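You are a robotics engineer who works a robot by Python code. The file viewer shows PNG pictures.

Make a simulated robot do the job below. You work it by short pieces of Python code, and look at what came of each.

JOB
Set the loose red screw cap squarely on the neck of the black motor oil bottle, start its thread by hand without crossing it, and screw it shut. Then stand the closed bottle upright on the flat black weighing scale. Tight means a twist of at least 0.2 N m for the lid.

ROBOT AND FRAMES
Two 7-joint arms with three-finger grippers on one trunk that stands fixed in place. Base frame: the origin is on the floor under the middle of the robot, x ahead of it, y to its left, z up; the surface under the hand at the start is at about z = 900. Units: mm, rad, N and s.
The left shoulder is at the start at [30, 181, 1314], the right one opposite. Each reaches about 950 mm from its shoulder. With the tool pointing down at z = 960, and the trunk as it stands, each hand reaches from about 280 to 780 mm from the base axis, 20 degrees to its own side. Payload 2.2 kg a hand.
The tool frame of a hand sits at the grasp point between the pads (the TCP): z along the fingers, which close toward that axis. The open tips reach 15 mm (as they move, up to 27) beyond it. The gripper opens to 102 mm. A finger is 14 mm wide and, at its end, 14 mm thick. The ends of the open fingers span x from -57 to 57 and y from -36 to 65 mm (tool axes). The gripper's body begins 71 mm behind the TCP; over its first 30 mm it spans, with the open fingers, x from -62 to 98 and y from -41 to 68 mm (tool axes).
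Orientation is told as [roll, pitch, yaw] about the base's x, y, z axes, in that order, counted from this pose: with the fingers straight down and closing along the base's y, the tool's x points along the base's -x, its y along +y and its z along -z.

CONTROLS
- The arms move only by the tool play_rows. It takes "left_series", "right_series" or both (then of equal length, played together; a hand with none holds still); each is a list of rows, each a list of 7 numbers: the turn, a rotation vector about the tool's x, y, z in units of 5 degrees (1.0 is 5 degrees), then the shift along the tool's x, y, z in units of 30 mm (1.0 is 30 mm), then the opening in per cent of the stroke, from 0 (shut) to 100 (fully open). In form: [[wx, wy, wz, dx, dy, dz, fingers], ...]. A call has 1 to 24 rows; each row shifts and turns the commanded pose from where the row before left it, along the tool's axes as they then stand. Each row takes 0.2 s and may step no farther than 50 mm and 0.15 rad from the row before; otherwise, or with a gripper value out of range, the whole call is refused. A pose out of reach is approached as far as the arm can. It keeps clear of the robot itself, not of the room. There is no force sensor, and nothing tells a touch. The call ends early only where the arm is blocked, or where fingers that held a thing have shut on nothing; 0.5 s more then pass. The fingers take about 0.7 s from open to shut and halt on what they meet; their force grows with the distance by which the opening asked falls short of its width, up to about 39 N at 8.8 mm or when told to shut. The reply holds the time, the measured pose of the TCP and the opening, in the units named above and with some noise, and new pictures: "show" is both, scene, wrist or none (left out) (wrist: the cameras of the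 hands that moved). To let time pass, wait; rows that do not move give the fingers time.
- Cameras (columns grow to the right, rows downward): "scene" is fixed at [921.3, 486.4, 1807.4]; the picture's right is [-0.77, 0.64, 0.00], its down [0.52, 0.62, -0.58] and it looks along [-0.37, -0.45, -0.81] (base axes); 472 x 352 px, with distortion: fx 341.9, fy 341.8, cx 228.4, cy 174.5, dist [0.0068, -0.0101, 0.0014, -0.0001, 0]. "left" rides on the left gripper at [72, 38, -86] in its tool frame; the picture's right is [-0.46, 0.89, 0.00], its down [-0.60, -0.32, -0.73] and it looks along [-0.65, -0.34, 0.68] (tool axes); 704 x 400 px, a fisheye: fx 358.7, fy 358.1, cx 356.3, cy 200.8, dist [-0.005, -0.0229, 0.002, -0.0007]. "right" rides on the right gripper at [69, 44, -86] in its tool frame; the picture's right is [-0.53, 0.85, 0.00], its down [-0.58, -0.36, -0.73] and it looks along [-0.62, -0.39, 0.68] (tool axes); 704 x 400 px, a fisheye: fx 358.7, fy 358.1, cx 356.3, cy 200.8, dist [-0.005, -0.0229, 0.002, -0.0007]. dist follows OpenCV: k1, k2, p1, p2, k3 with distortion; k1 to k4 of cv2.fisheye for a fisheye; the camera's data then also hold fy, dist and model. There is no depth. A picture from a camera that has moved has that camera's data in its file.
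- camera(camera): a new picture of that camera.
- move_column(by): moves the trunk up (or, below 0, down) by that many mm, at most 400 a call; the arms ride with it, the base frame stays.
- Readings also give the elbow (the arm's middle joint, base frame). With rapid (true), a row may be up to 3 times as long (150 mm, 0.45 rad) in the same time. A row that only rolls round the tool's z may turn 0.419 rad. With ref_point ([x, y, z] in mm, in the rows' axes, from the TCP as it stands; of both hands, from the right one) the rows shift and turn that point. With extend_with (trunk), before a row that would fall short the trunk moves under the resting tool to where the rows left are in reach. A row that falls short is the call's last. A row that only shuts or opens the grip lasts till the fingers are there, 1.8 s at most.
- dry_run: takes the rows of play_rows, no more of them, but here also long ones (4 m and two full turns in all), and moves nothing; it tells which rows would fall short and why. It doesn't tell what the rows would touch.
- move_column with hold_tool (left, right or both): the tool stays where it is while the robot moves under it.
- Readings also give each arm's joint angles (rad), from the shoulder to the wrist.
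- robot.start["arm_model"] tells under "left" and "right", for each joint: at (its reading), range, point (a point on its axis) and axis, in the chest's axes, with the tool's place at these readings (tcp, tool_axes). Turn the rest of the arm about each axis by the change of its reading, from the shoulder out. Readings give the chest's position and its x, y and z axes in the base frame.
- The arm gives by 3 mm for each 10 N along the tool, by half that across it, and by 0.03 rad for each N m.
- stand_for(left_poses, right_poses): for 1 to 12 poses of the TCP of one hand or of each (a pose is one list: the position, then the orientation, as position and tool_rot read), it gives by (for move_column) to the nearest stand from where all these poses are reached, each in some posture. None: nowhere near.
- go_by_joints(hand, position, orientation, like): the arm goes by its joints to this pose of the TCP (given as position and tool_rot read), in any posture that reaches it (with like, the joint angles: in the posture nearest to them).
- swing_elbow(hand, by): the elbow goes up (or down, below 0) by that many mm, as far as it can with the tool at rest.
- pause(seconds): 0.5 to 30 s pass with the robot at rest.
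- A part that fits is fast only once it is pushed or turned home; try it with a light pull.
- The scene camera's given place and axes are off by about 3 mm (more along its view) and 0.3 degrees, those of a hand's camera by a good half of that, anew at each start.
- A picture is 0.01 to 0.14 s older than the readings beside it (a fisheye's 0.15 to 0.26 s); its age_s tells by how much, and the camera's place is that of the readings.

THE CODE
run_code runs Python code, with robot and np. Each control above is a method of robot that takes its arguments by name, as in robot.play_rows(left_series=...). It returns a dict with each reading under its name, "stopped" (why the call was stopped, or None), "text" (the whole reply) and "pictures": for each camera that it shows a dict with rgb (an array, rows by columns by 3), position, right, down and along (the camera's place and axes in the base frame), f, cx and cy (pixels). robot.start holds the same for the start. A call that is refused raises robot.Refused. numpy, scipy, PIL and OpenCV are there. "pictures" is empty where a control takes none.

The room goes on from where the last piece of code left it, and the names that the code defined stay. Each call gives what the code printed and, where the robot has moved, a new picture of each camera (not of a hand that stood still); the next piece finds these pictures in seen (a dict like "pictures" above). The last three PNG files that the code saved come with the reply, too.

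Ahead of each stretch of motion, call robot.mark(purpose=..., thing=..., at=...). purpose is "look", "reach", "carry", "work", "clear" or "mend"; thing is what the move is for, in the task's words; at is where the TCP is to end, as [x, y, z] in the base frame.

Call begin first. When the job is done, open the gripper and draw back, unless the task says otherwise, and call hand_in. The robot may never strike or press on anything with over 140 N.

Request:
begin()

```text
The code runs in /workdir/runs/start0.
t: 0.0
left_position: [444.2, 219.4, 1263.9]
left_tool_rot: [0.001, 0.0, 0.001]
left_opening: 100.0
left_joint angles: [-0.063, 0.021, 0.335, 1.819, -0.412, 1.026, 0.29]
left_elbow: [135.0, 294.7, 1642.4]
right_position: [472.8, -146.3, 1262.7]
right_tool_rot: [-0.001, 0.001, 0.001]
right_opening: 99.6
right_joint angles: [-0.211, 0.119, 0.396, 1.686, -0.4, 1.052, 0.431]
right_elbow: [174.1, -264.6, 1637.4]
trunk travel left (down, up): [-398.0, 142.0]
chest position: [3.3, 1.4, 1312.6]
chest axes: [[1.0, 0.0, -0.0026], [0.0, 1.0, -0.0002], [0.0026, 0.0002, 1.0]]
at 0 s; pictures: scene, right, left
```

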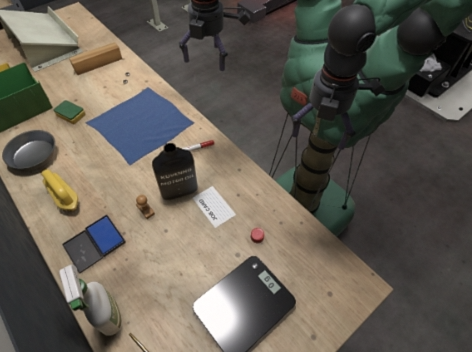

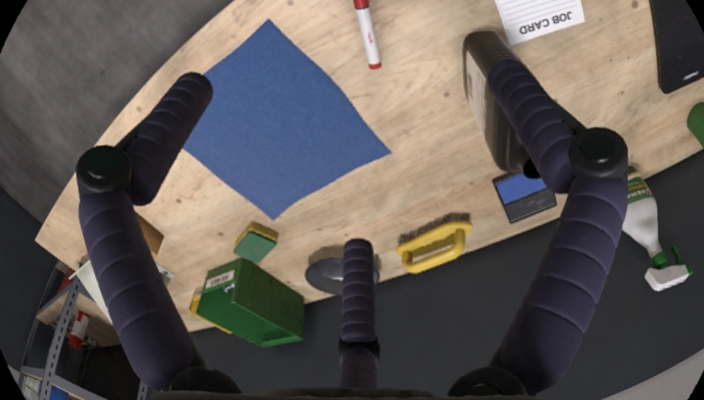

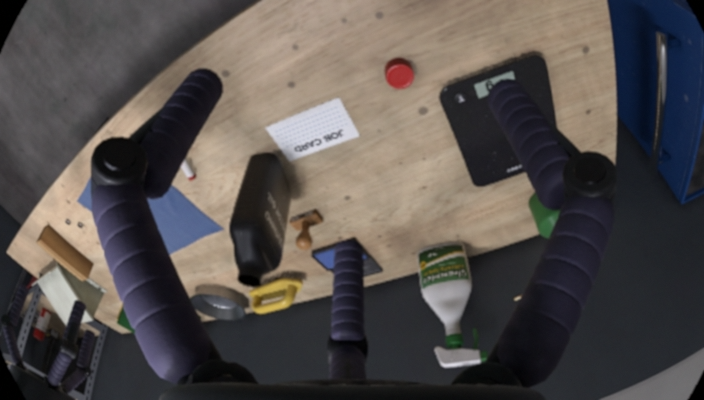

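```python
import cv2, pprint
from PIL import Image
s=robot.start
for k,v in s.items():
    if k not in('pictures',): print(k, v)
for k,p in s['pictures'].items():
    print(k,{a:(b if a!='rgb' else b.shape) for a,b in p.items()})
def save(p,name,crop=None,sc=3):
    im=p['rgb'] if isinstance(p,dict) else p
    if crop: im=im[crop[1]:crop[3],crop[0]:crop[2]]
    im=cv2.resize(im,None,fx=sc,fy=sc,interpolation=cv2.INTER_CUBIC)
    Image.fromarray(im).save(name)
P=s['pictures']
save(P['scene'],'a.png',sc=3)
save(P['left'],'b.png',sc=2)
save(P['right'],'c.png',sc=2)
```

```text
stopped None
text t: 0.0
left_position: [444.2, 219.4, 1263.9]
left_tool_rot: [0.001, 0.0, 0.001]
left_opening: 100.0
left_joint angles: [-0.063, 0.021, 0.335, 1.819, -0.412, 1.026, 0.29]
left_elbow: [135.0, 294.7, 1642.4]
right_position: [472.8, -146.3, 1262.7]
right_tool_rot: [-0.001, 0.001, 0.001]
right_opening: 99.6
right_joint angles: [-0.211, 0.119, 0.396, 1.686, -0.4, 1.052, 0.431]
right_elbow: [174.1, -264.6, 1637.4]
trunk travel left (down, up): [-398.0, 142.0]
chest position: [3.3, 1.4, 1312.6]
chest axes: [[1.0, 0.0, -0.0026], [0.0, 1.0, -0.0002], [0.0026, 0.0002, 1.0]]
t 0.0
left_position [444.2, 219.4, 1263.9]
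left_tool_rot [0.001, 0.0, 0.001]
left_opening 100.0
left_joint angles [-0.063, 0.021, 0.335, 1.819, -0.412, 1.026, 0.29]
left_elbow [135.0, 294.7, 1642.4]
right_position [472.8, -146.3, 1262.7]
right_tool_rot [-0.001, 0.001, 0.001]
right_opening 99.6
right_joint angles [-0.211, 0.119, 0.396, 1.686, -0.4, 1.052, 0.431]
right_elbow [174.1, -264.6, 1637.4]
trunk travel left (down, up) [-398.0, 142.0]
chest position [3.3, 1.4, 1312.6]
chest axes [[1.0, 0.0, -0.0026], [0.0, 1.0, -0.0002], [0.0026, 0.0002, 1.0]]
arm_model {'left': {'at': [-0.06301, 0.02129, 0.3351, 1.81933, -0.41155, 1.02625, 0.28885], 'range': [[-2.25147, 2.25147], [-1.46608, 2.05949], [-0.45379, 1.65806], [0.03491, 2.56563], [-2.86234, 2.86234], [-2.00713, 2.00713], [-3.00197, 3.00197]], 'point': [[27.0, 123.5, -155.9], [26.6, 180.9, 1.5], [30.2, 244.8, 177.4], [130.5, 294.4, 332.2], [243.0, 276.9, 305.2], [436.2, 219.7, 184.3], [436.5, 219.7, 114.3]], 'axis': [[-0.0024, 0.3427, 0.9395], [0.0639, 0.9376, -0.3418], [0.0639, 0.9376, -0.3418], [0.0639, 0.9376, -0.3418], [-0.8222, 0.2436, 0.5145], [0.2849, 0.9586, 0.0013], [-0.0043, -0.0001, 1.0]], 'slides': [False, False, False, False, False, False, False], 'tcp': [437.2, 219.7, -44.2], 'tool_axes': [[-1.0, -0.0001, -0.0043], [-0.0001, 1.0, 0.0001], [0.0043, 0.0001, -1.0]]}, 'right': {'at': [-0.21188, 0.11903, 0.39549, 1.68616, -0.39916, 1.05208, 0.4304], 'range': [[-2.25147, 2.25147], [-1.46608, 2.05949], [-0.45379, 1.65806], [0.03491, 2.56563], [-2.86234, 2.86234], [-2.00713, 2.00713], [-3.00197, 3.00197]], 'point': [[27.0, -124.1, -156.0], [26.6, -181.5, 1.4], [47.9, -240.9, 177.6], [170.0, -265.7, 322.5], [279.3, -231.8, 298.5], [465.3, -146.8, 182.7], [465.6, -146.9, 112.7]], 'axis': [[0.0024, 0.3431, -0.9393], [-0.2112, 0.9183, 0.3349], [-0.2112, 0.9183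, 0.3349], [-0.2112, 0.9183, 0.3349], [0.7914, 0.3617, -0.4929], [-0.4175, 0.9087, -0.0035], [0.0046, -0.0017, -1.0]], 'slides': [False, False, False, False, False, False, False], 'tcp': [466.3, -147.2, -45.8], 'tool_axes': [[-1.0, -0.0003, -0.0046], [-0.0003, 1.0, -0.0017], [0.0046, -0.0017, -1.0]]}}
scene {'position': array([ 921.3,  486.4, 1807.4]), 'right': array([-0.7684,  0.64  ,  0.    ]), 'down': array([ 0.5203,  0.6246, -0.5824]), 'along': array([-0.3727, -0.4475, -0.8129]), 'f': 341.9, 'cx': 228.4, 'cy': 174.5, 'fy': 341.8, 'dist': array([ 0.0068, -0.0101,  0.0014, -0.0001,  0.    ]), 'model': 'radial', 'age_s': 0.103, 'rgb': (352, 472, 3)}
right {'position': array([ 403.7, -102.2, 1348.5]), 'right': array([ 0.5344,  0.8453, -0.0012]), 'down': array([ 0.5767, -0.3635,  0.7316]), 'along': array([ 0.618 , -0.3918, -0.6817]), 'f': 358.7, 'cx': 356.3, 'cy': 200.8, 'fy': 358.1, 'dist': array([-0.005 , -0.0229,  0.002 , -0.0007]), 'model': 'fisheye', 'age_s': 0.207, 'rgb': (400, 704, 3)}
left {'position': array([ 370.5,  260. , 1349.9]), 'right': array([ 0.4651,  0.8853, -0.0031]), 'down': array([ 0.6053, -0.3155,  0.7308]), 'along': array([ 0.646 , -0.3418, -0.6826]), 'f': 358.7, 'cx': 356.3, 'cy': 200.8, 'fy': 358.1, 'dist': array([-0.005 , -0.0229,  0.002 , -0.0007]), 'model': 'fisheye', 'age_s': 0.183, 'rgb': (400, 704, 3)}
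at 0 s; pictures: a.png, b.png, c.png
```

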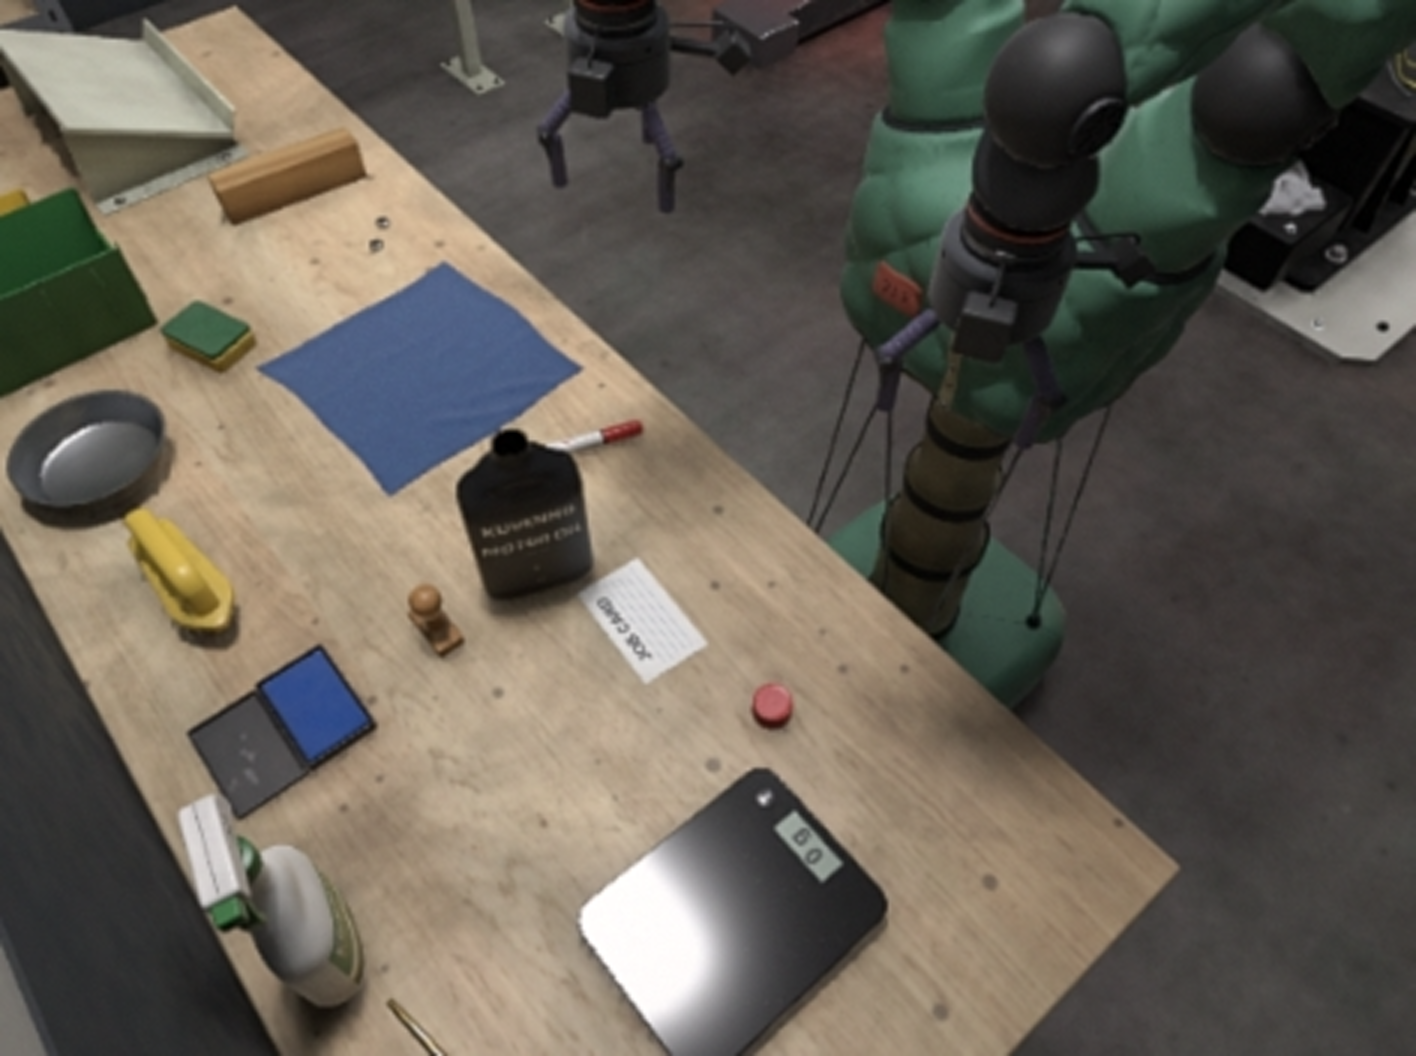

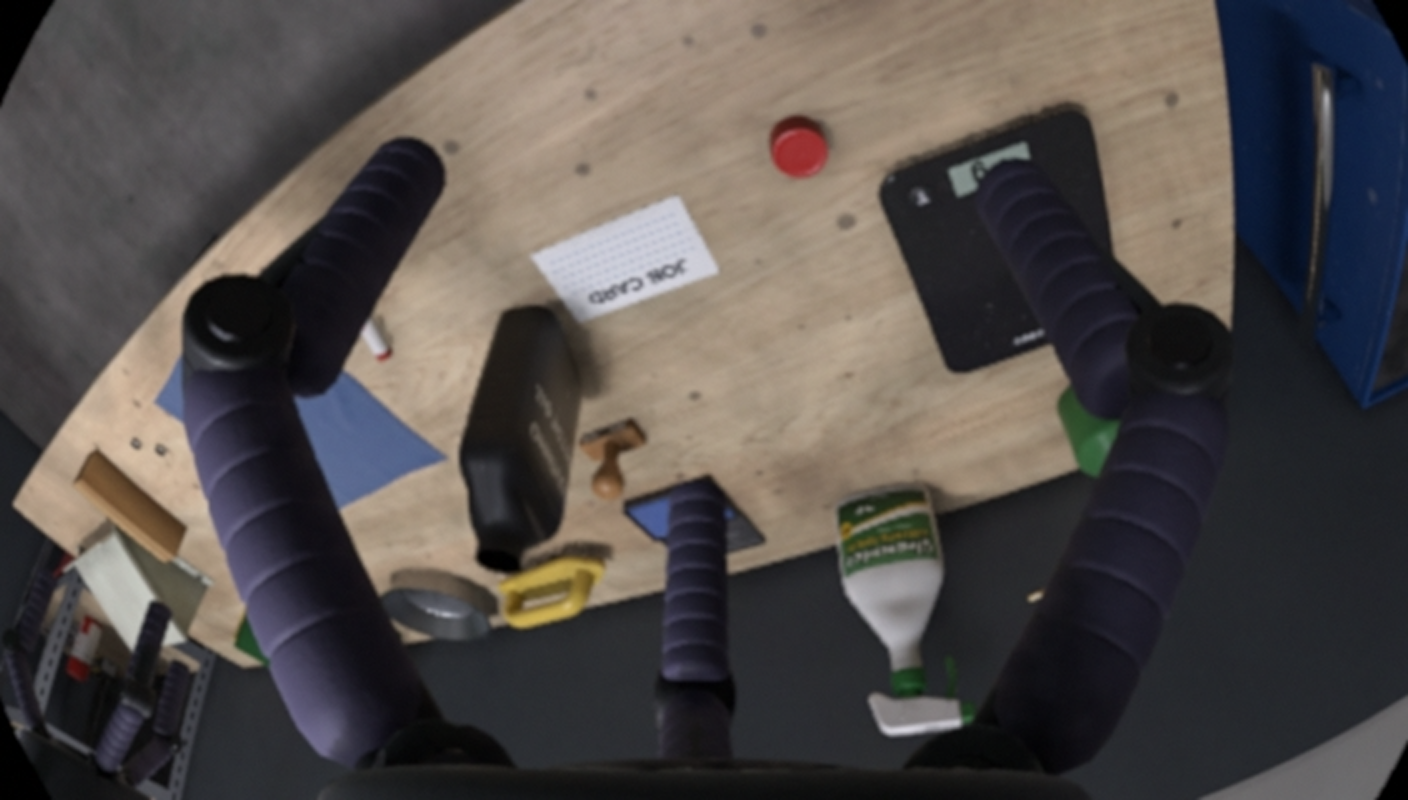

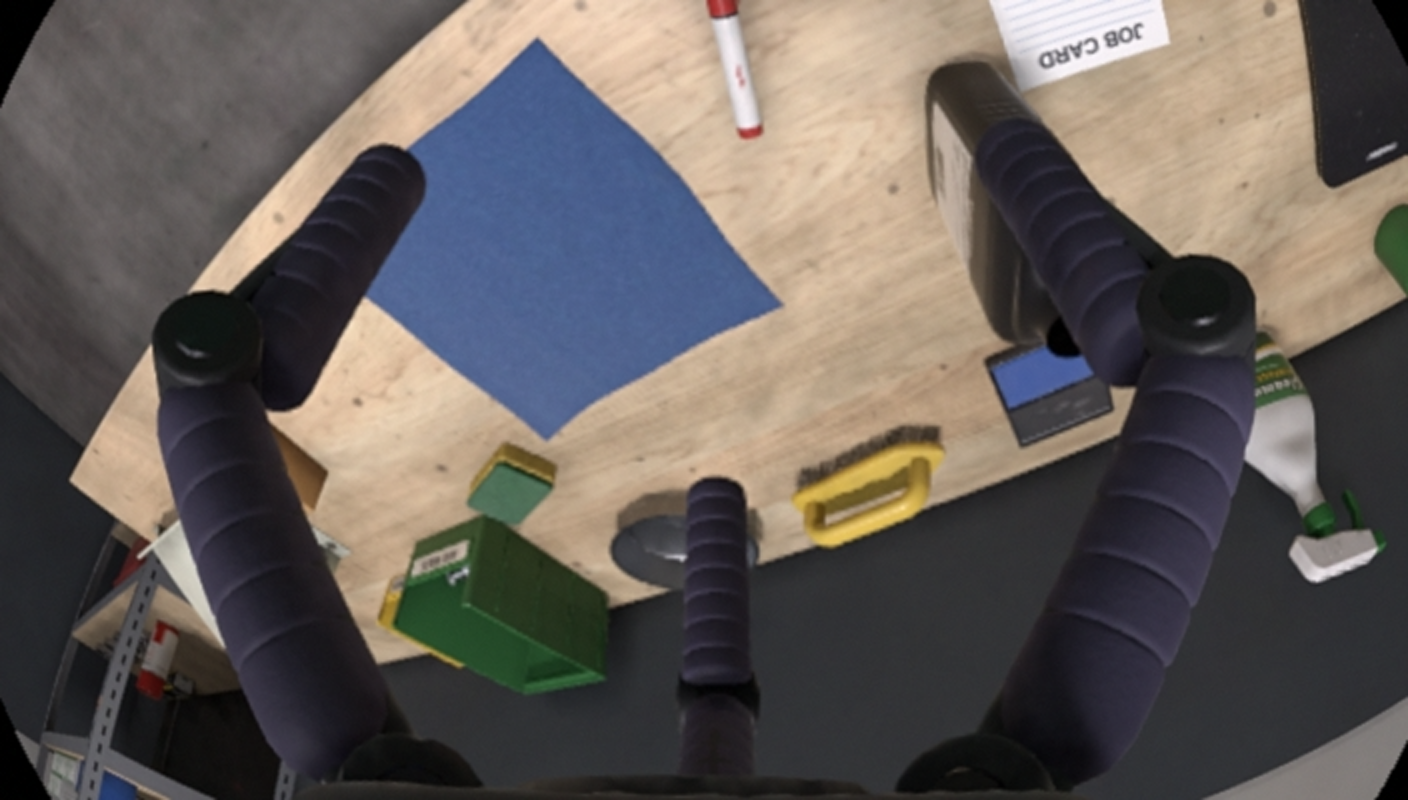

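```python
from scipy.spatial.transform import Rotation as Rot
def K_(p): return np.array([[p['f'],0,p['cx']],[0,p.get('fy',p['f']),p['cy']],[0,0,1.]])
def Rc(p): return np.array([p['right'],p['down'],p['along']]).T
def ray(p,uv):
    uv=np.array(uv,float).reshape(-1,1,2)
    if p['model']=='fisheye':
        x=(uv[:,0,0]-p['cx'])/p['f']; y=(uv[:,0,1]-p['cy'])/p['fy']
        td=np.hypot(x,y); t=td.copy(); k=p['dist']
        for i in range(20):
            f=t*(1+k[0]*t**2+k[1]*t**4+k[2]*t**6+k[3]*t**8)-td
            t-=f/(1+3*k[0]*t**2+5*k[1]*t**4+7*k[2]*t**6+9*k[3]*t**8)
        d=np.stack([np.sin(t)*x/np.maximum(td,1e-9),np.sin(t)*y/np.maximum(td,1e-9),np.cos(t)],1)
    else:
        n=cv2.undistortPoints(uv,K_(p),np.array(p['dist'])).reshape(-1,2)
        d=np.c_[n,np.ones(len(n))]; d/=np.linalg.norm(d,axis=1)[:,None]
    d=d@Rc(p).T
    return d if len(d)>1 else d[0]
def proj(p,X):
    X=np.array(X,float).reshape(-1,3); c=(X-p['position'])@Rc(p)
    if p['model']=='fisheye':
        r=np.hypot(c[:,0],c[:,1]); t=np.arctan2(r,c[:,2]);k=p['dist']
        td=t*(1+k[0]*t**2+k[1]*t**4+k[2]*t**6+k[3]*t**8)
        uv=np.stack([p['cx']+p['f']*td*c[:,0]/np.maximum(r,1e-9),p['cy']+p['fy']*td*c[:,1]/np.maximum(r,1e-9)],1)
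    else:
        uv=cv2.projectPoints(c,np.zeros(3),np.zeros(3),K_(p),np.array(p['dist']))[0].reshape(-1,2)
    return uv if len(uv)>1 else uv[0]
def onz(p,uv,z):
    d=np.atleast_2d(ray(p,uv)); o=np.array(p['position']); X=o+d*((z-o[2])/d[:,2])[:,None]
    return X if len(X)>1 else X[0]
def tri(*obs):
    A=np.zeros((3,3));b=np.zeros(3)
    for p,uv in obs:
        d=ray(p,uv);M=np.eye(3)-np.outer(d,d);A+=M;b+=M@p['position']
    X=np.linalg.solve(A,b)
    return X.round(1),[np.round(proj(p,X)-uv,1) for p,uv in obs]
def avg(cam,n=8):
    ps=[robot.camera(camera=cam)['pictures'][cam] for i in range(n)]
    q=dict(ps[-1]); q['rgb']=np.mean([p['rgb'].astype(float) for p in ps],0).round().astype(np.uint8)
    q['flt']=np.mean([p['rgb'].astype(float) for p in ps],0)
    for k in('position','right','down','along'): q[k]=np.mean([p[k] for p in ps],0)
    return q
def zoom(p,name,crop,sc=8,gamma=1.0,pts=None,lines=None,grid=10):
    im=p.get('flt',p['rgb']).astype(np.float32)[crop[1]:crop[3],crop[0]:crop[2]]
    im=cv2.resize(im,None,fx=sc,fy=sc,interpolation=cv2.INTER_CUBIC)
    im=(255*(np.clip(im,0,255)/255)**gamma).astype(np.uint8).copy()
    f=lambda uv:(int(round((uv[0]-crop[0]+.5)*sc-.5)),int(round((uv[1]-crop[1]+.5)*sc-.5)))
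    if grid:
        for u in range((crop[0]//grid+1)*grid,crop[2],grid):
            x=f((u,0))[0]; cv2.line(im,(x,0),(x,8),(255,255,0),1); cv2.putText(im,str(u),(x-12,20),0,.38,(255,255,0),1)
        for v in range((crop[1]//grid+1)*grid,crop[3],grid):
            y=f((0,v))[1]; cv2.line(im,(0,y),(8,y),(255,255,0),1); cv2.putText(im,str(v),(10,y+4),0,.38,(255,255,0),1)
        for u in range((crop[0]//grid+1)*grid,crop[2],grid):
            for v in range((crop[1]//grid+1)*grid,crop[3],grid): cv2.circle(im,f((u,v)),1,(255,255,0),-1)
    for uv in (pts if pts is not None else []): cv2.circle(im,f(uv),2,(0,255,0),-1)
    for L in (lines or []):
        uv=proj(p,L); cv2.polylines(im,[np.array([f(a) for a in uv],np.int32)],False,(0,255,255),1)
    Image.fromarray(im).save(name)
S0=avg('scene');L0=avg('left');R0=avg('right')
print(L0['position'],R0['position'],L0['along'],R0['along'])
zoom(S0,'a.png',(130,125,240,235),9,0.55)
zoom(L0,'b.png',(210,135,330,300),7,0.55)
zoom(R0,'c.png',(445,15,585,195),6,0.6)
print(robot.camera(camera='scene')['text'])
```

```text
[ 370.5  260.  1349.9] [ 403.7 -102.2 1348.5] [ 0.646  -0.3418 -0.6826] [ 0.618  -0.3918 -0.6817]
taken
at 0 s; pictures: a.png, b.png, c.png
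```

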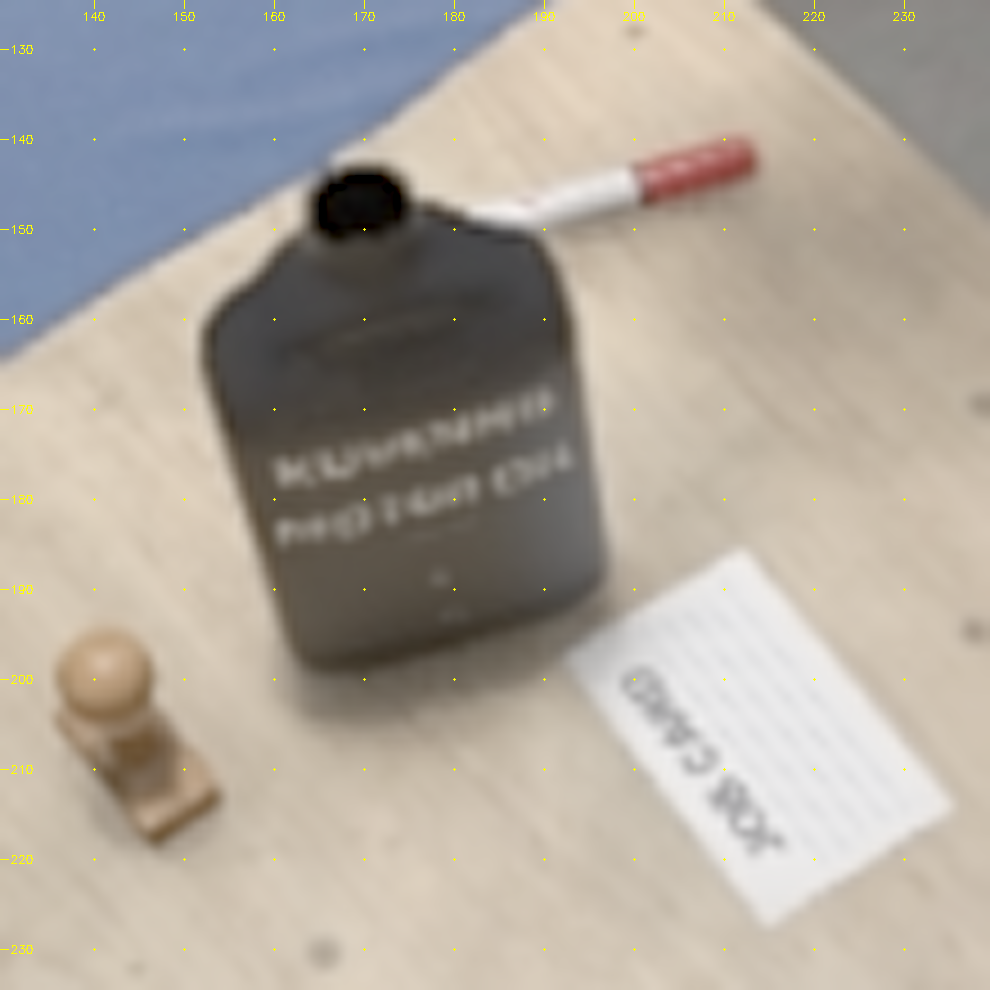

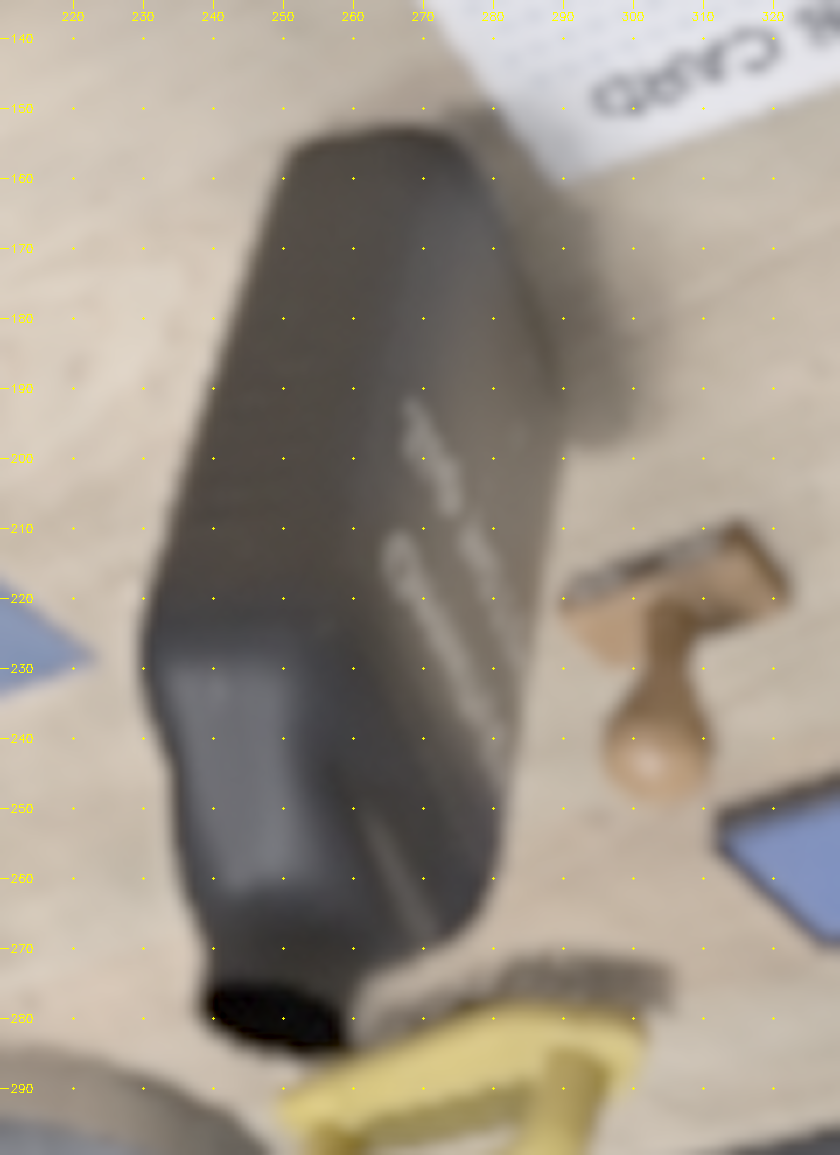

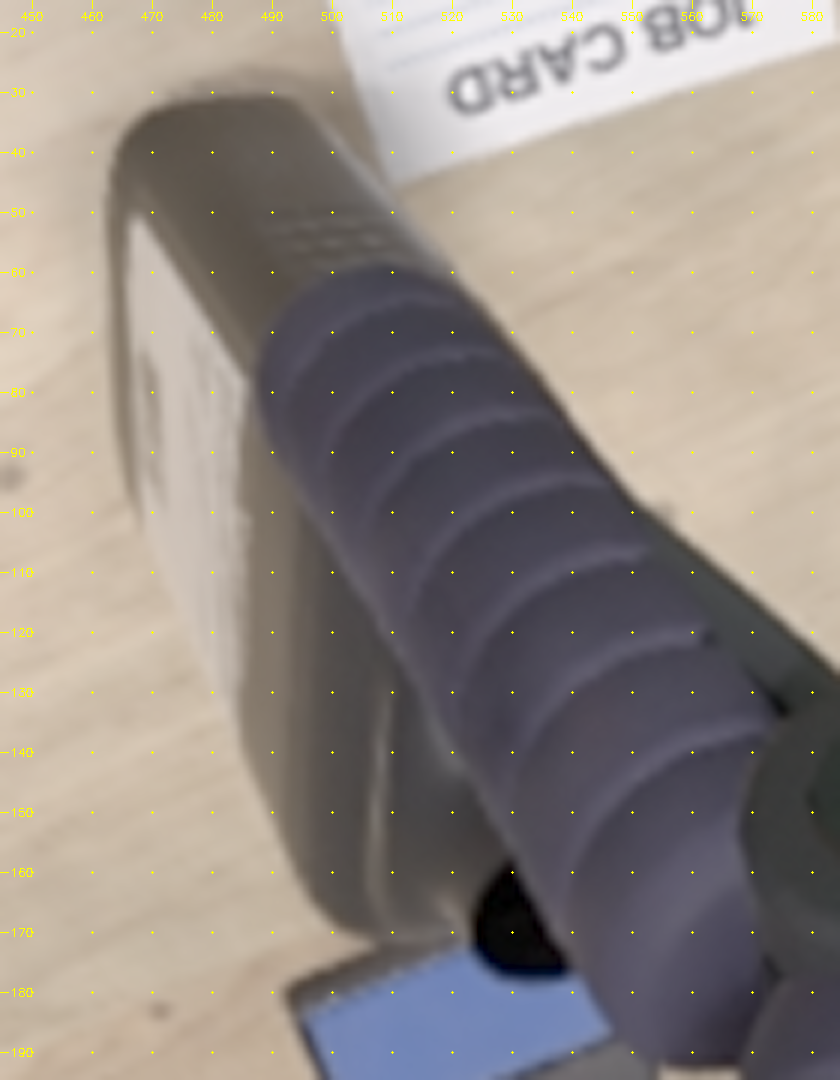

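```python
print('card1',tri((S0,(192.2,197.3)),(L0,(290,161.3)),(R0,(510.7,46))))
print('card2',tri((S0,(214.8,227.7)),(L0,(359,136)),(R0,(584.5,21.5))))
print('cloth',tri((S0,(130,164)),(L0,(224,228.5)),(R0,(391.5,152))))
print('neck',tri((S0,(169.6,147.2)),(L0,(248.8,279.8)),(R0,(534.5,167.5))))
print('neck2',tri((S0,(169.6,147.2)),(L0,(248.8,279.8))))
print('cap',tri((S0,(257.2,234)),(L0,(399.5,75))))
zoom(S0,'a.png',(180,215,310,352),8,0.7)
zoom(L0,'b.png',(370,45,430,100),16,0.8,grid=5)
zoom(L0,'c.png',(425,35,580,200),6,0.6)
```

```text
card1 (array([652.4, -13.1, 910.2]), [array([-0.5,  0.1]), array([-0.7, -0. ]), array([ 0.8, -0.8])])
card2 (array([661.9, 110.6, 907.8]), [array([-0.5, -0.2]), array([ 0.3, -0.4]), array([ 0.3, -0.5])])
cloth (array([ 733.8, -245.3,  911.2]), [array([-0.1,  0.6]), array([-1.2,  0.6]), array([ 0.4, -0.5])])
neck (array([ 667.8,  -65.9, 1111.7]), [array([-1. ,  0.3]), array([-1.9,  0.4]), array([ 2.2, -2.4])])
neck2 (array([ 666.5,  -62.1, 1113.5]), [array([0.1, 0.5]), array([-0.8,  0.5])])
cap (array([585.9, 210. , 923.3]), [array([-0.2, -0.2]), array([ 0.5, -0.4])])
at 0 s; pictures: a.png, b.png, c.png
```

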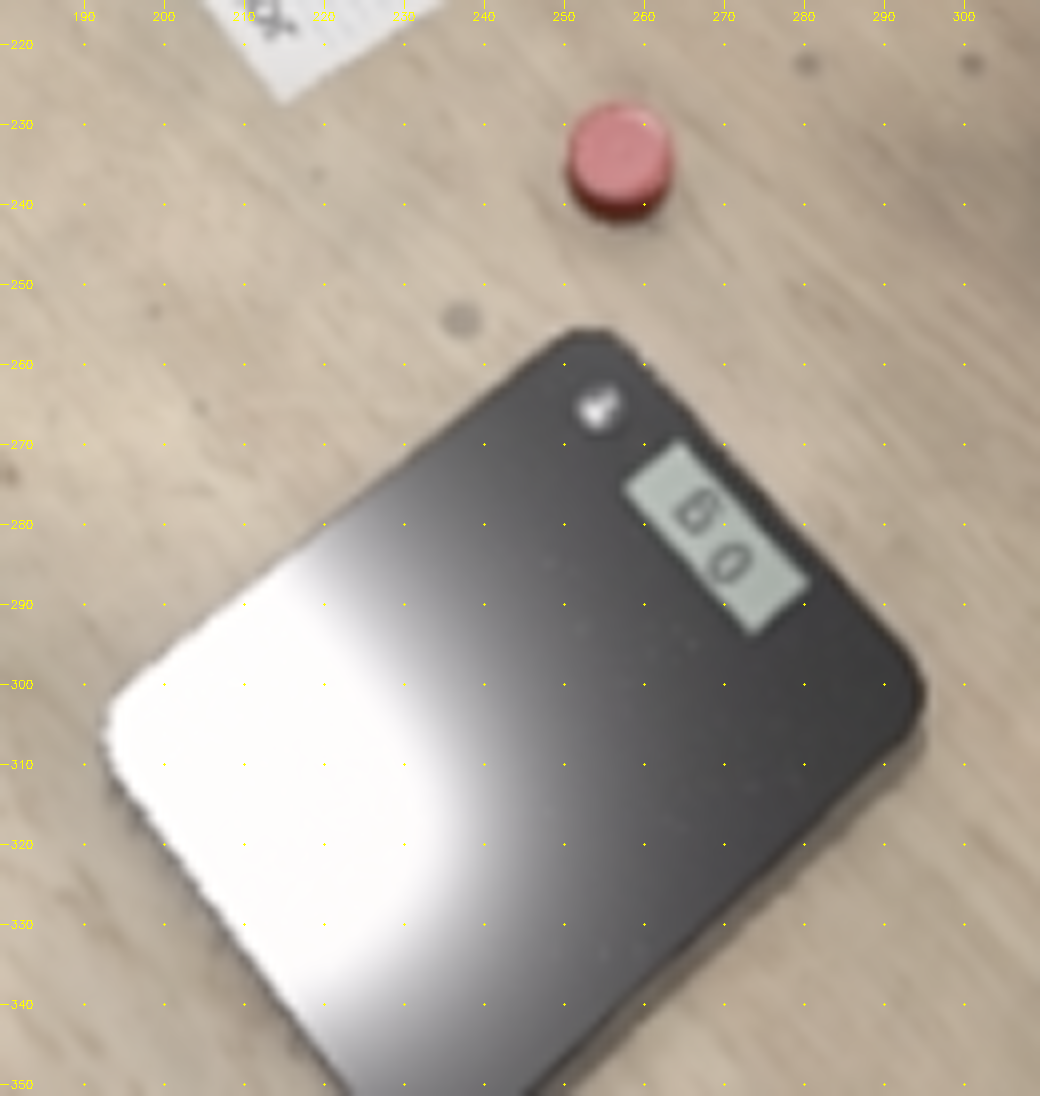

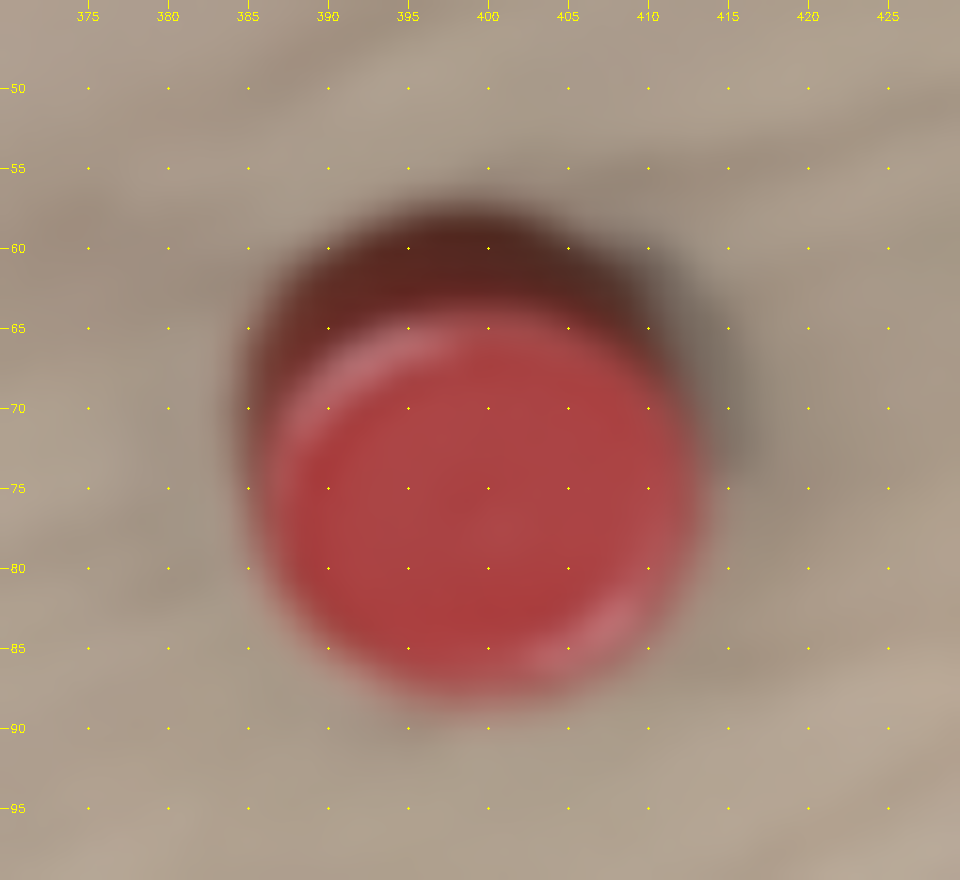

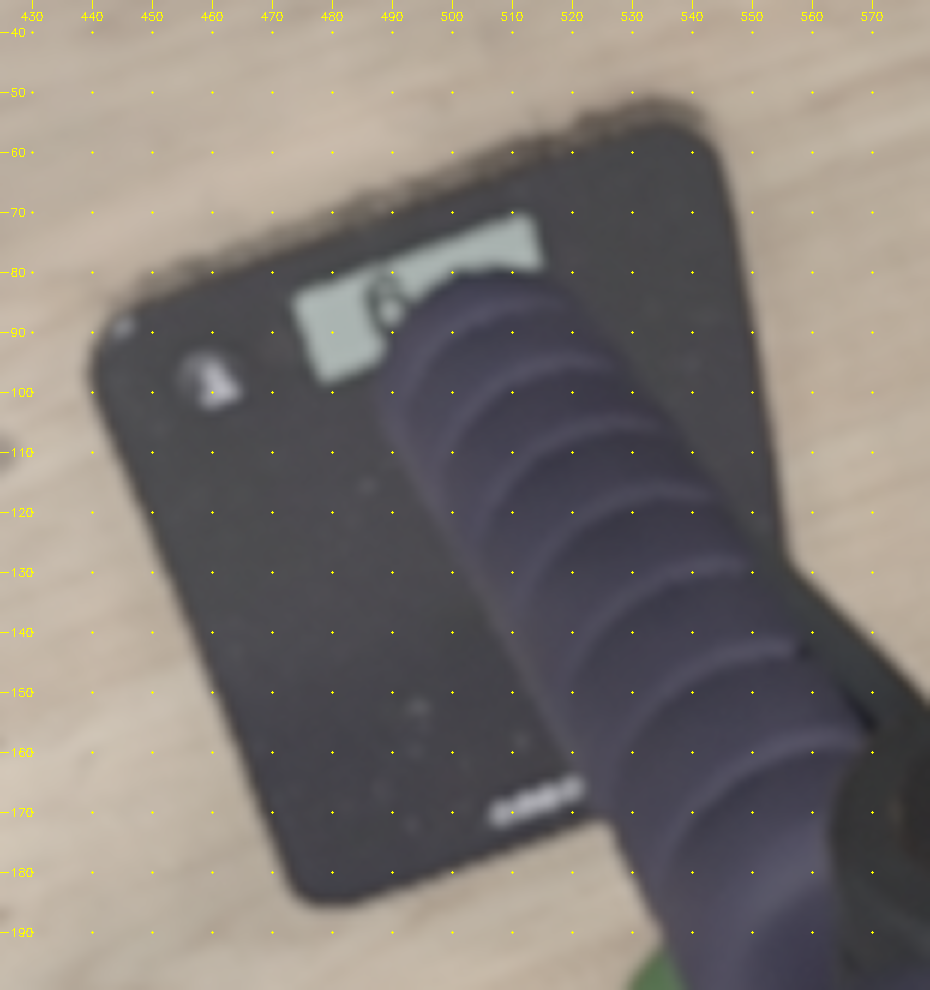

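```python
for a,b in [((264.3,269.5),(473.3,84)),((257.5,275.5),(478,99)),((280.8,287.2),(513,70)),((237.1,254.4),(423,110.7))]:
    print(tri((S0,a),(L0,b)))
def ortho(p,z,xr=(350,1000),yr=(-400,600),res=1.0):
    xs=np.arange(xr[1],xr[0],-res);ys=np.arange(yr[1],yr[0],-res)
    X,Y=np.meshgrid(xs,ys,indexing='ij')
    uv=proj(p,np.c_[X.ravel(),Y.ravel(),np.full(X.size,z)]).reshape(len(xs),len(ys),2).astype(np.float32)
    return cv2.remap(p['rgb'],uv[...,0],uv[...,1],cv2.INTER_CUBIC)
def gridim(im,xr=(350,1000),yr=(-400,600),res=1.0,g=100):
    im=im.copy()
    for x in range(int(np.ceil(xr[0]/g))*g,xr[1],g):
        r=int((xr[1]-x)/res); cv2.line(im,(0,r),(im.shape[1],r),(255,255,0),1); cv2.putText(im,str(x),(2,r-2),0,.4,(255,255,0),1)
    for y in range(int(np.ceil(yr[0]/g))*g,yr[1],g):
        c=int((yr[1]-y)/res); cv2.line(im,(c,0),(c,im.shape[0]),(255,255,0),1); cv2.putText(im,str(y),(c+2,12),0,.4,(255,255,0),1)
    return im
for p,n in((S0,'a'),(L0,'b'),(R0,'c')):
    Image.fromarray(gridim(ortho(p,908))).save(n+'.png')
```

```text
(array([641.1, 297.6, 922.7]), [array([-0.3, -0.2]), array([ 0.4, -0.3])])
(array([666.4, 297.5, 923.8]), [array([-0.5, -0.3]), array([ 0.8, -0.6])])
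(array([640.9, 358.6, 923.3]), [array([-0.4, -0.2]), array([ 0.6, -0.5])])
(array([664.1, 214.9, 905.9]), [array([-0.1, -0.1]), array([ 0.2, -0.1])])
at 0 s; pictures: a.png, b.png, c.png
```

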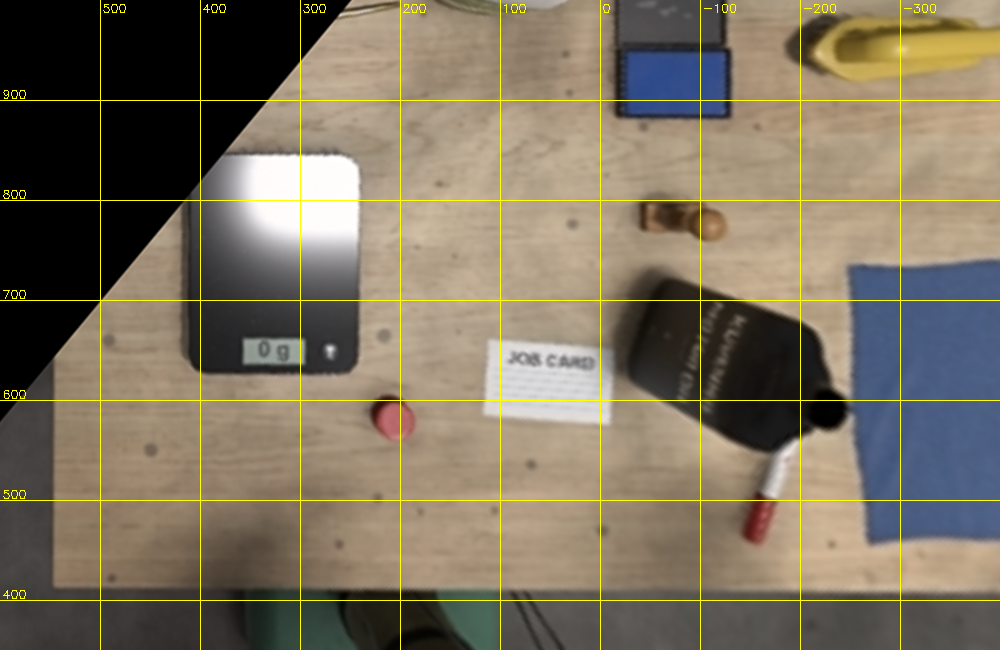

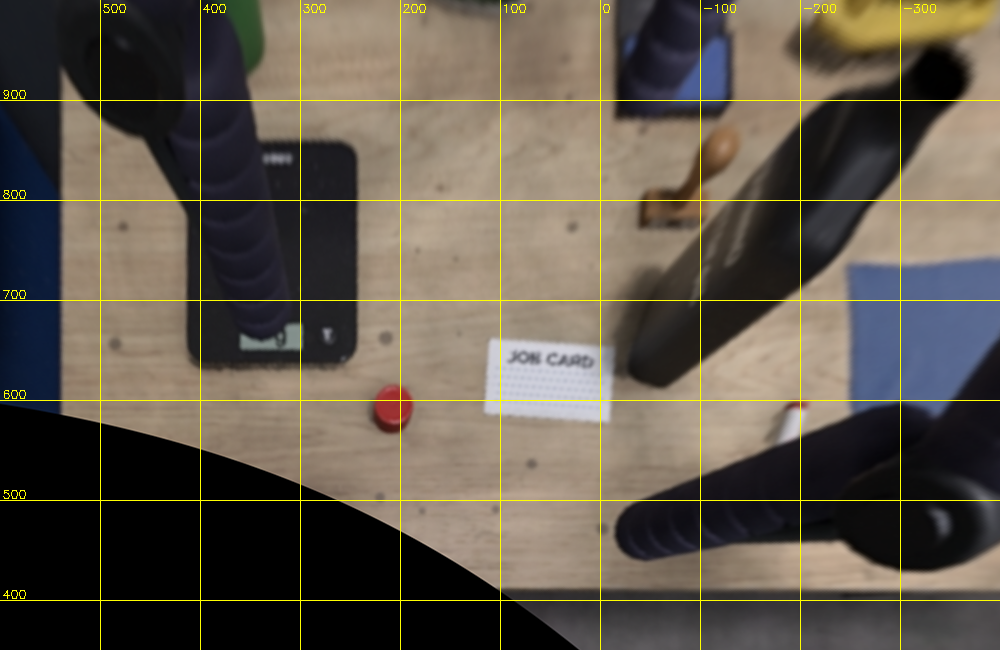

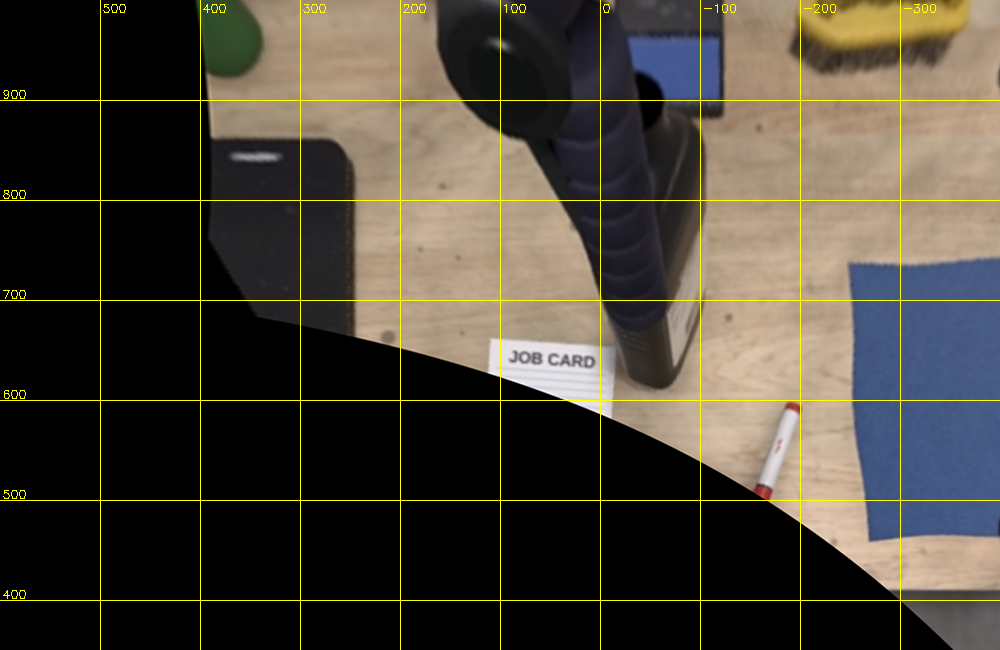

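```python
from scipy.optimize import least_squares
def patch(p,c,z,h=30,res=1.0):
    xs=c[0]+np.arange(-h,h+res/2,res);ys=c[1]+np.arange(-h,h+res/2,res)
    X,Y=np.meshgrid(xs,ys,indexing='ij')
    uv=proj(p,np.c_[X.ravel(),Y.ravel(),np.full(X.size,z)]).reshape(len(xs),len(ys),2).astype(np.float32)
    H,W=p['rgb'].shape[:2]
    if uv[...,0].min()<0 or uv[...,1].min()<0 or uv[...,0].max()>W-1 or uv[...,1].max()>H-1: return None
    g=p['flt'].mean(2).astype(np.float32)
    return cv2.remap(g,uv[...,0],uv[...,1],cv2.INTER_CUBIC)
def match(p,q,c,z,h=16,m=8,res=1.0):
    a=patch(p,c,z,h,res);b=patch(q,c,z,h+m,res)
    if a is None or b is None: return None
    a=cv2.GaussianBlur(a,(0,0),1.2);b=cv2.GaussianBlur(b,(0,0),1.2)
    r=cv2.matchTemplate(b,a,cv2.TM_CCOEFF_NORMED);i,j=np.unravel_index(r.argmax(),r.shape)
    if i in(0,r.shape[0]-1) or j in (0,r.shape[1]-1): return None
    gi=(r[i+1,j]-r[i-1,j])/2;gj=(r[i,j+1]-r[i,j-1])/2
    Hh=np.array([[r[i+1,j]+r[i-1,j]-2*r[i,j],(r[i+1,j+1]+r[i-1,j-1]-r[i+1,j-1]-r[i-1,j+1])/4],[0,r[i,j+1]+r[i,j-1]-2*r[i,j]]]);Hh[1,0]=Hh[0,1]
    d=-np.linalg.solve(Hh,[gi,gj])
    return np.array([(i+d[0])*res-m,(j+d[1])*res-m]),r.max(),-np.linalg.eigvalsh(Hh).max()
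feat=[(664,215),(775,28),(535,69),(470,-3),(502,221),(489,179),(490,105),(659,488),(814,159),(750,180),(742,143),(653,-13),(661,111),(586,116),(578,-9),(683,-129),(872,-158),(874,-43),(735,-247),(458,-267),(457,-231),(907,31),(950,29),(773,477),(636,143)]
cams={'S':S0,'L':L0,'R':R0};M0=[]
for c in feat:
    for a,b in(('S','L'),('S','R'),('L','R')):
        r=match(cams[a],cams[b],c,908,h=11,m=7)
        if r and r[1]>0.8: print(c,a,b,r[0].round(1),round(r[1],2),round(r[2],4)); M0.append((c,a,b,r))
```

```text
(664, 215) S L [-2.4 -2. ] 0.99 0.0385
(775, 28) S L [-2.9  0.1] 0.99 0.039
(535, 69) S L [ 0.8 -0.5] 0.99 0.0391
(470, -3) S L [2.3 1.6] 0.91 0.0446
(489, 179) S L [ 1.2 -1.5] 0.96 0.0457
(490, 105) S L [ 1.4 -1.1] 0.99 0.0525
(659, 488) S L [-3.3 -6.4] 0.99 0.0381
(814, 159) S L [-4.  -0.7] 0.98 0.0274
(814, 159) S R [-2.3 -3. ] 0.99 0.0304
(814, 159) L R [ 1.7 -2.2] 0.98 0.0416
(750, 180) S L [-3.4 -1. ] 0.95 0.0193
(750, 180) S R [-1.9 -3.4] 0.96 0.0243
(750, 180) L R [ 1.5 -2.5] 0.98 0.0193
(742, 143) S L [-2.9 -1.3] 0.96 0.0483
(742, 143) S R [-1.7 -3.6] 0.95 0.053
(742, 143) L R [ 1.3 -2.4] 0.98 0.0408
(653, -13) S L [ 3.3 -0.9] 1.0 0.0023
(653, -13) S R [ 2.5 -4.9] 0.97 0.0022
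(653, -13) L R [-0.  -4.2] 0.97 0.0012
(661, 111) S L [ 1.  -1.1] 0.99 0.0132
(661, 111) S R [ 1.1 -1.8] 0.99 0.0142
(661, 111) L R [-0.  -0.8] 0.99 0.0137
(586, 116) S L [ 1.6 -1. ] 1.0 0.0145
(578, -9) S L [2.5 0.3] 0.99 0.0121
(872, -158) S L [-2.5  1.5] 0.84 0.0232
(872, -158) S R [-1.1 -1.8] 0.99 0.0509
(872, -158) L R [ 1.3 -3.2] 0.85 0.0289
(874, -43) S L [-2.1 -0.4] 0.98 0.0051
(735, -247) S L [-1.6 -1.8] 0.9 0.0082
(735, -247) S R [ 1.9 -1.1] 0.99 0.0103
(735, -247) L R [ 1.7 -2. ] 0.84 0.0077
(907, 31) S L [-4.2  0.4] 0.95 0.0437
(950, 29) S L [-4.9  0.2] 0.95 0.0094
(636, 143) S L [-0.9 -2.6] 0.93 0.0133
at 0 s; pictures: none, as the robot has not moved
```

```python
def adj(p,e):
    # e: rotvec (deg) and shift (mm), both in the camera's own axes
    q=dict(p);R=Rc(p);U,_,Vt=np.linalg.svd(R);R=U@Vt
    q['position']=np.array(p['position'])+R@np.array(e[3:6]);R2=R@Rot.from_rotvec(np.radians(e[:3])).as_matrix()
    q['right'],q['down'],q['along']=R2.T
    return q
spots=[(664,215),(775,28),(535,69),(489,179),(490,105),(659,488),(814,159),(750,180),(742,143),(872,-158),(907,31)]
OBS=[]
for c,a,b,r in M0:
    if c in spots and r[1]>0.94:
        OBS.append((cams[a],a,proj(cams[a],[*c,908]),cams[b],b,proj(cams[b],[c[0]+r[0][0],c[1]+r[0][1],908])))
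sig=np.r_[[.2]*3,2,2,3.5,[.12]*3,1.1,1.1,1.8,[.12]*3,1.1,1.1,1.8]
def resid(x):
    E={'S':x[:6],'L':x[6:12],'R':x[12:18]};out=[x[:18]/sig]
    for p,a,ua,q,b,ub in OBS:
        out.append((onz(adj(p,E[a]),ua,x[18])-onz(adj(q,E[b]),ub,x[18]))[:2]/0.35)
    return np.concatenate(out)
r=least_squares(resid,np.r_[np.zeros(18),908]);print(r.x.round(2),np.sqrt(np.diag(np.linalg.inv(r.jac.T@r.jac))).round(2),r.fun[18:].std())
E={'S':r.x[:6],'L':r.x[6:12],'R':r.x[12:18]};ZT=r.x[18]
Sa,La,Ra=adj(S0,E['S']),adj(L0,E['L']),adj(R0,E['R'])
print('neck',tri((Sa,(169.6,147.2)),(La,(248.8,279.8)),(Ra,(534.5,167.5))))
print('cap',tri((Sa,(257,233.5)),(La,(399.8,76))))
for a,b in [((264.3,269.5),(473.3,84)),((257.5,275.5),(478,99)),((280.8,287.2),(513,70))]: print(tri((Sa,a),(La,b)))
zoom(R0,'a.png',(60,60,300,400),3,0.5,grid=20)
zoom(R0,'b.png',(420,50,660,400),3,0.5,grid=20)
zoom(S0,'c.png',(165,0,400,165),6,0.55)
```

```text
[-1.40e-01 -3.10e-01  3.00e-02  1.72e+00  1.03e+00  9.20e-01  5.00e-02
  6.00e-02  1.40e-01 -1.40e-01  6.90e-01 -1.62e+00  2.00e-02 -9.00e-02
  4.00e-02 -1.30e-01 -1.80e-01  2.09e+00  9.01e+02] [0.08 0.09 0.08 1.58 1.6  2.69 0.05 0.08 0.08 0.95 0.94 1.29 0.09 0.1
 0.07 1.01 0.94 1.26 2.02] 0.5848320466982871
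neck (array([ 670.6,  -67.7, 1109. ]), [array([-0.9, -0.1]), array([-1. , -0.2]), array([ 1.9, -1.8])])
cap (array([589.5, 209.2, 920.6]), [array([0.1, 0.1]), array([-0.2,  0.2])])
(array([644.4, 298.1, 919.1]), [array([0.1, 0.1]), array([-0.2,  0.2])])
(array([669.9, 298. , 920.5]), [array([-0.1, -0.1]), array([ 0.2, -0.2])])
(array([644.1, 359.5, 920.4]), [array([0.1, 0.1]), array([-0.2,  0.1])])
at 0 s; pictures: a.png, b.png, c.png
```

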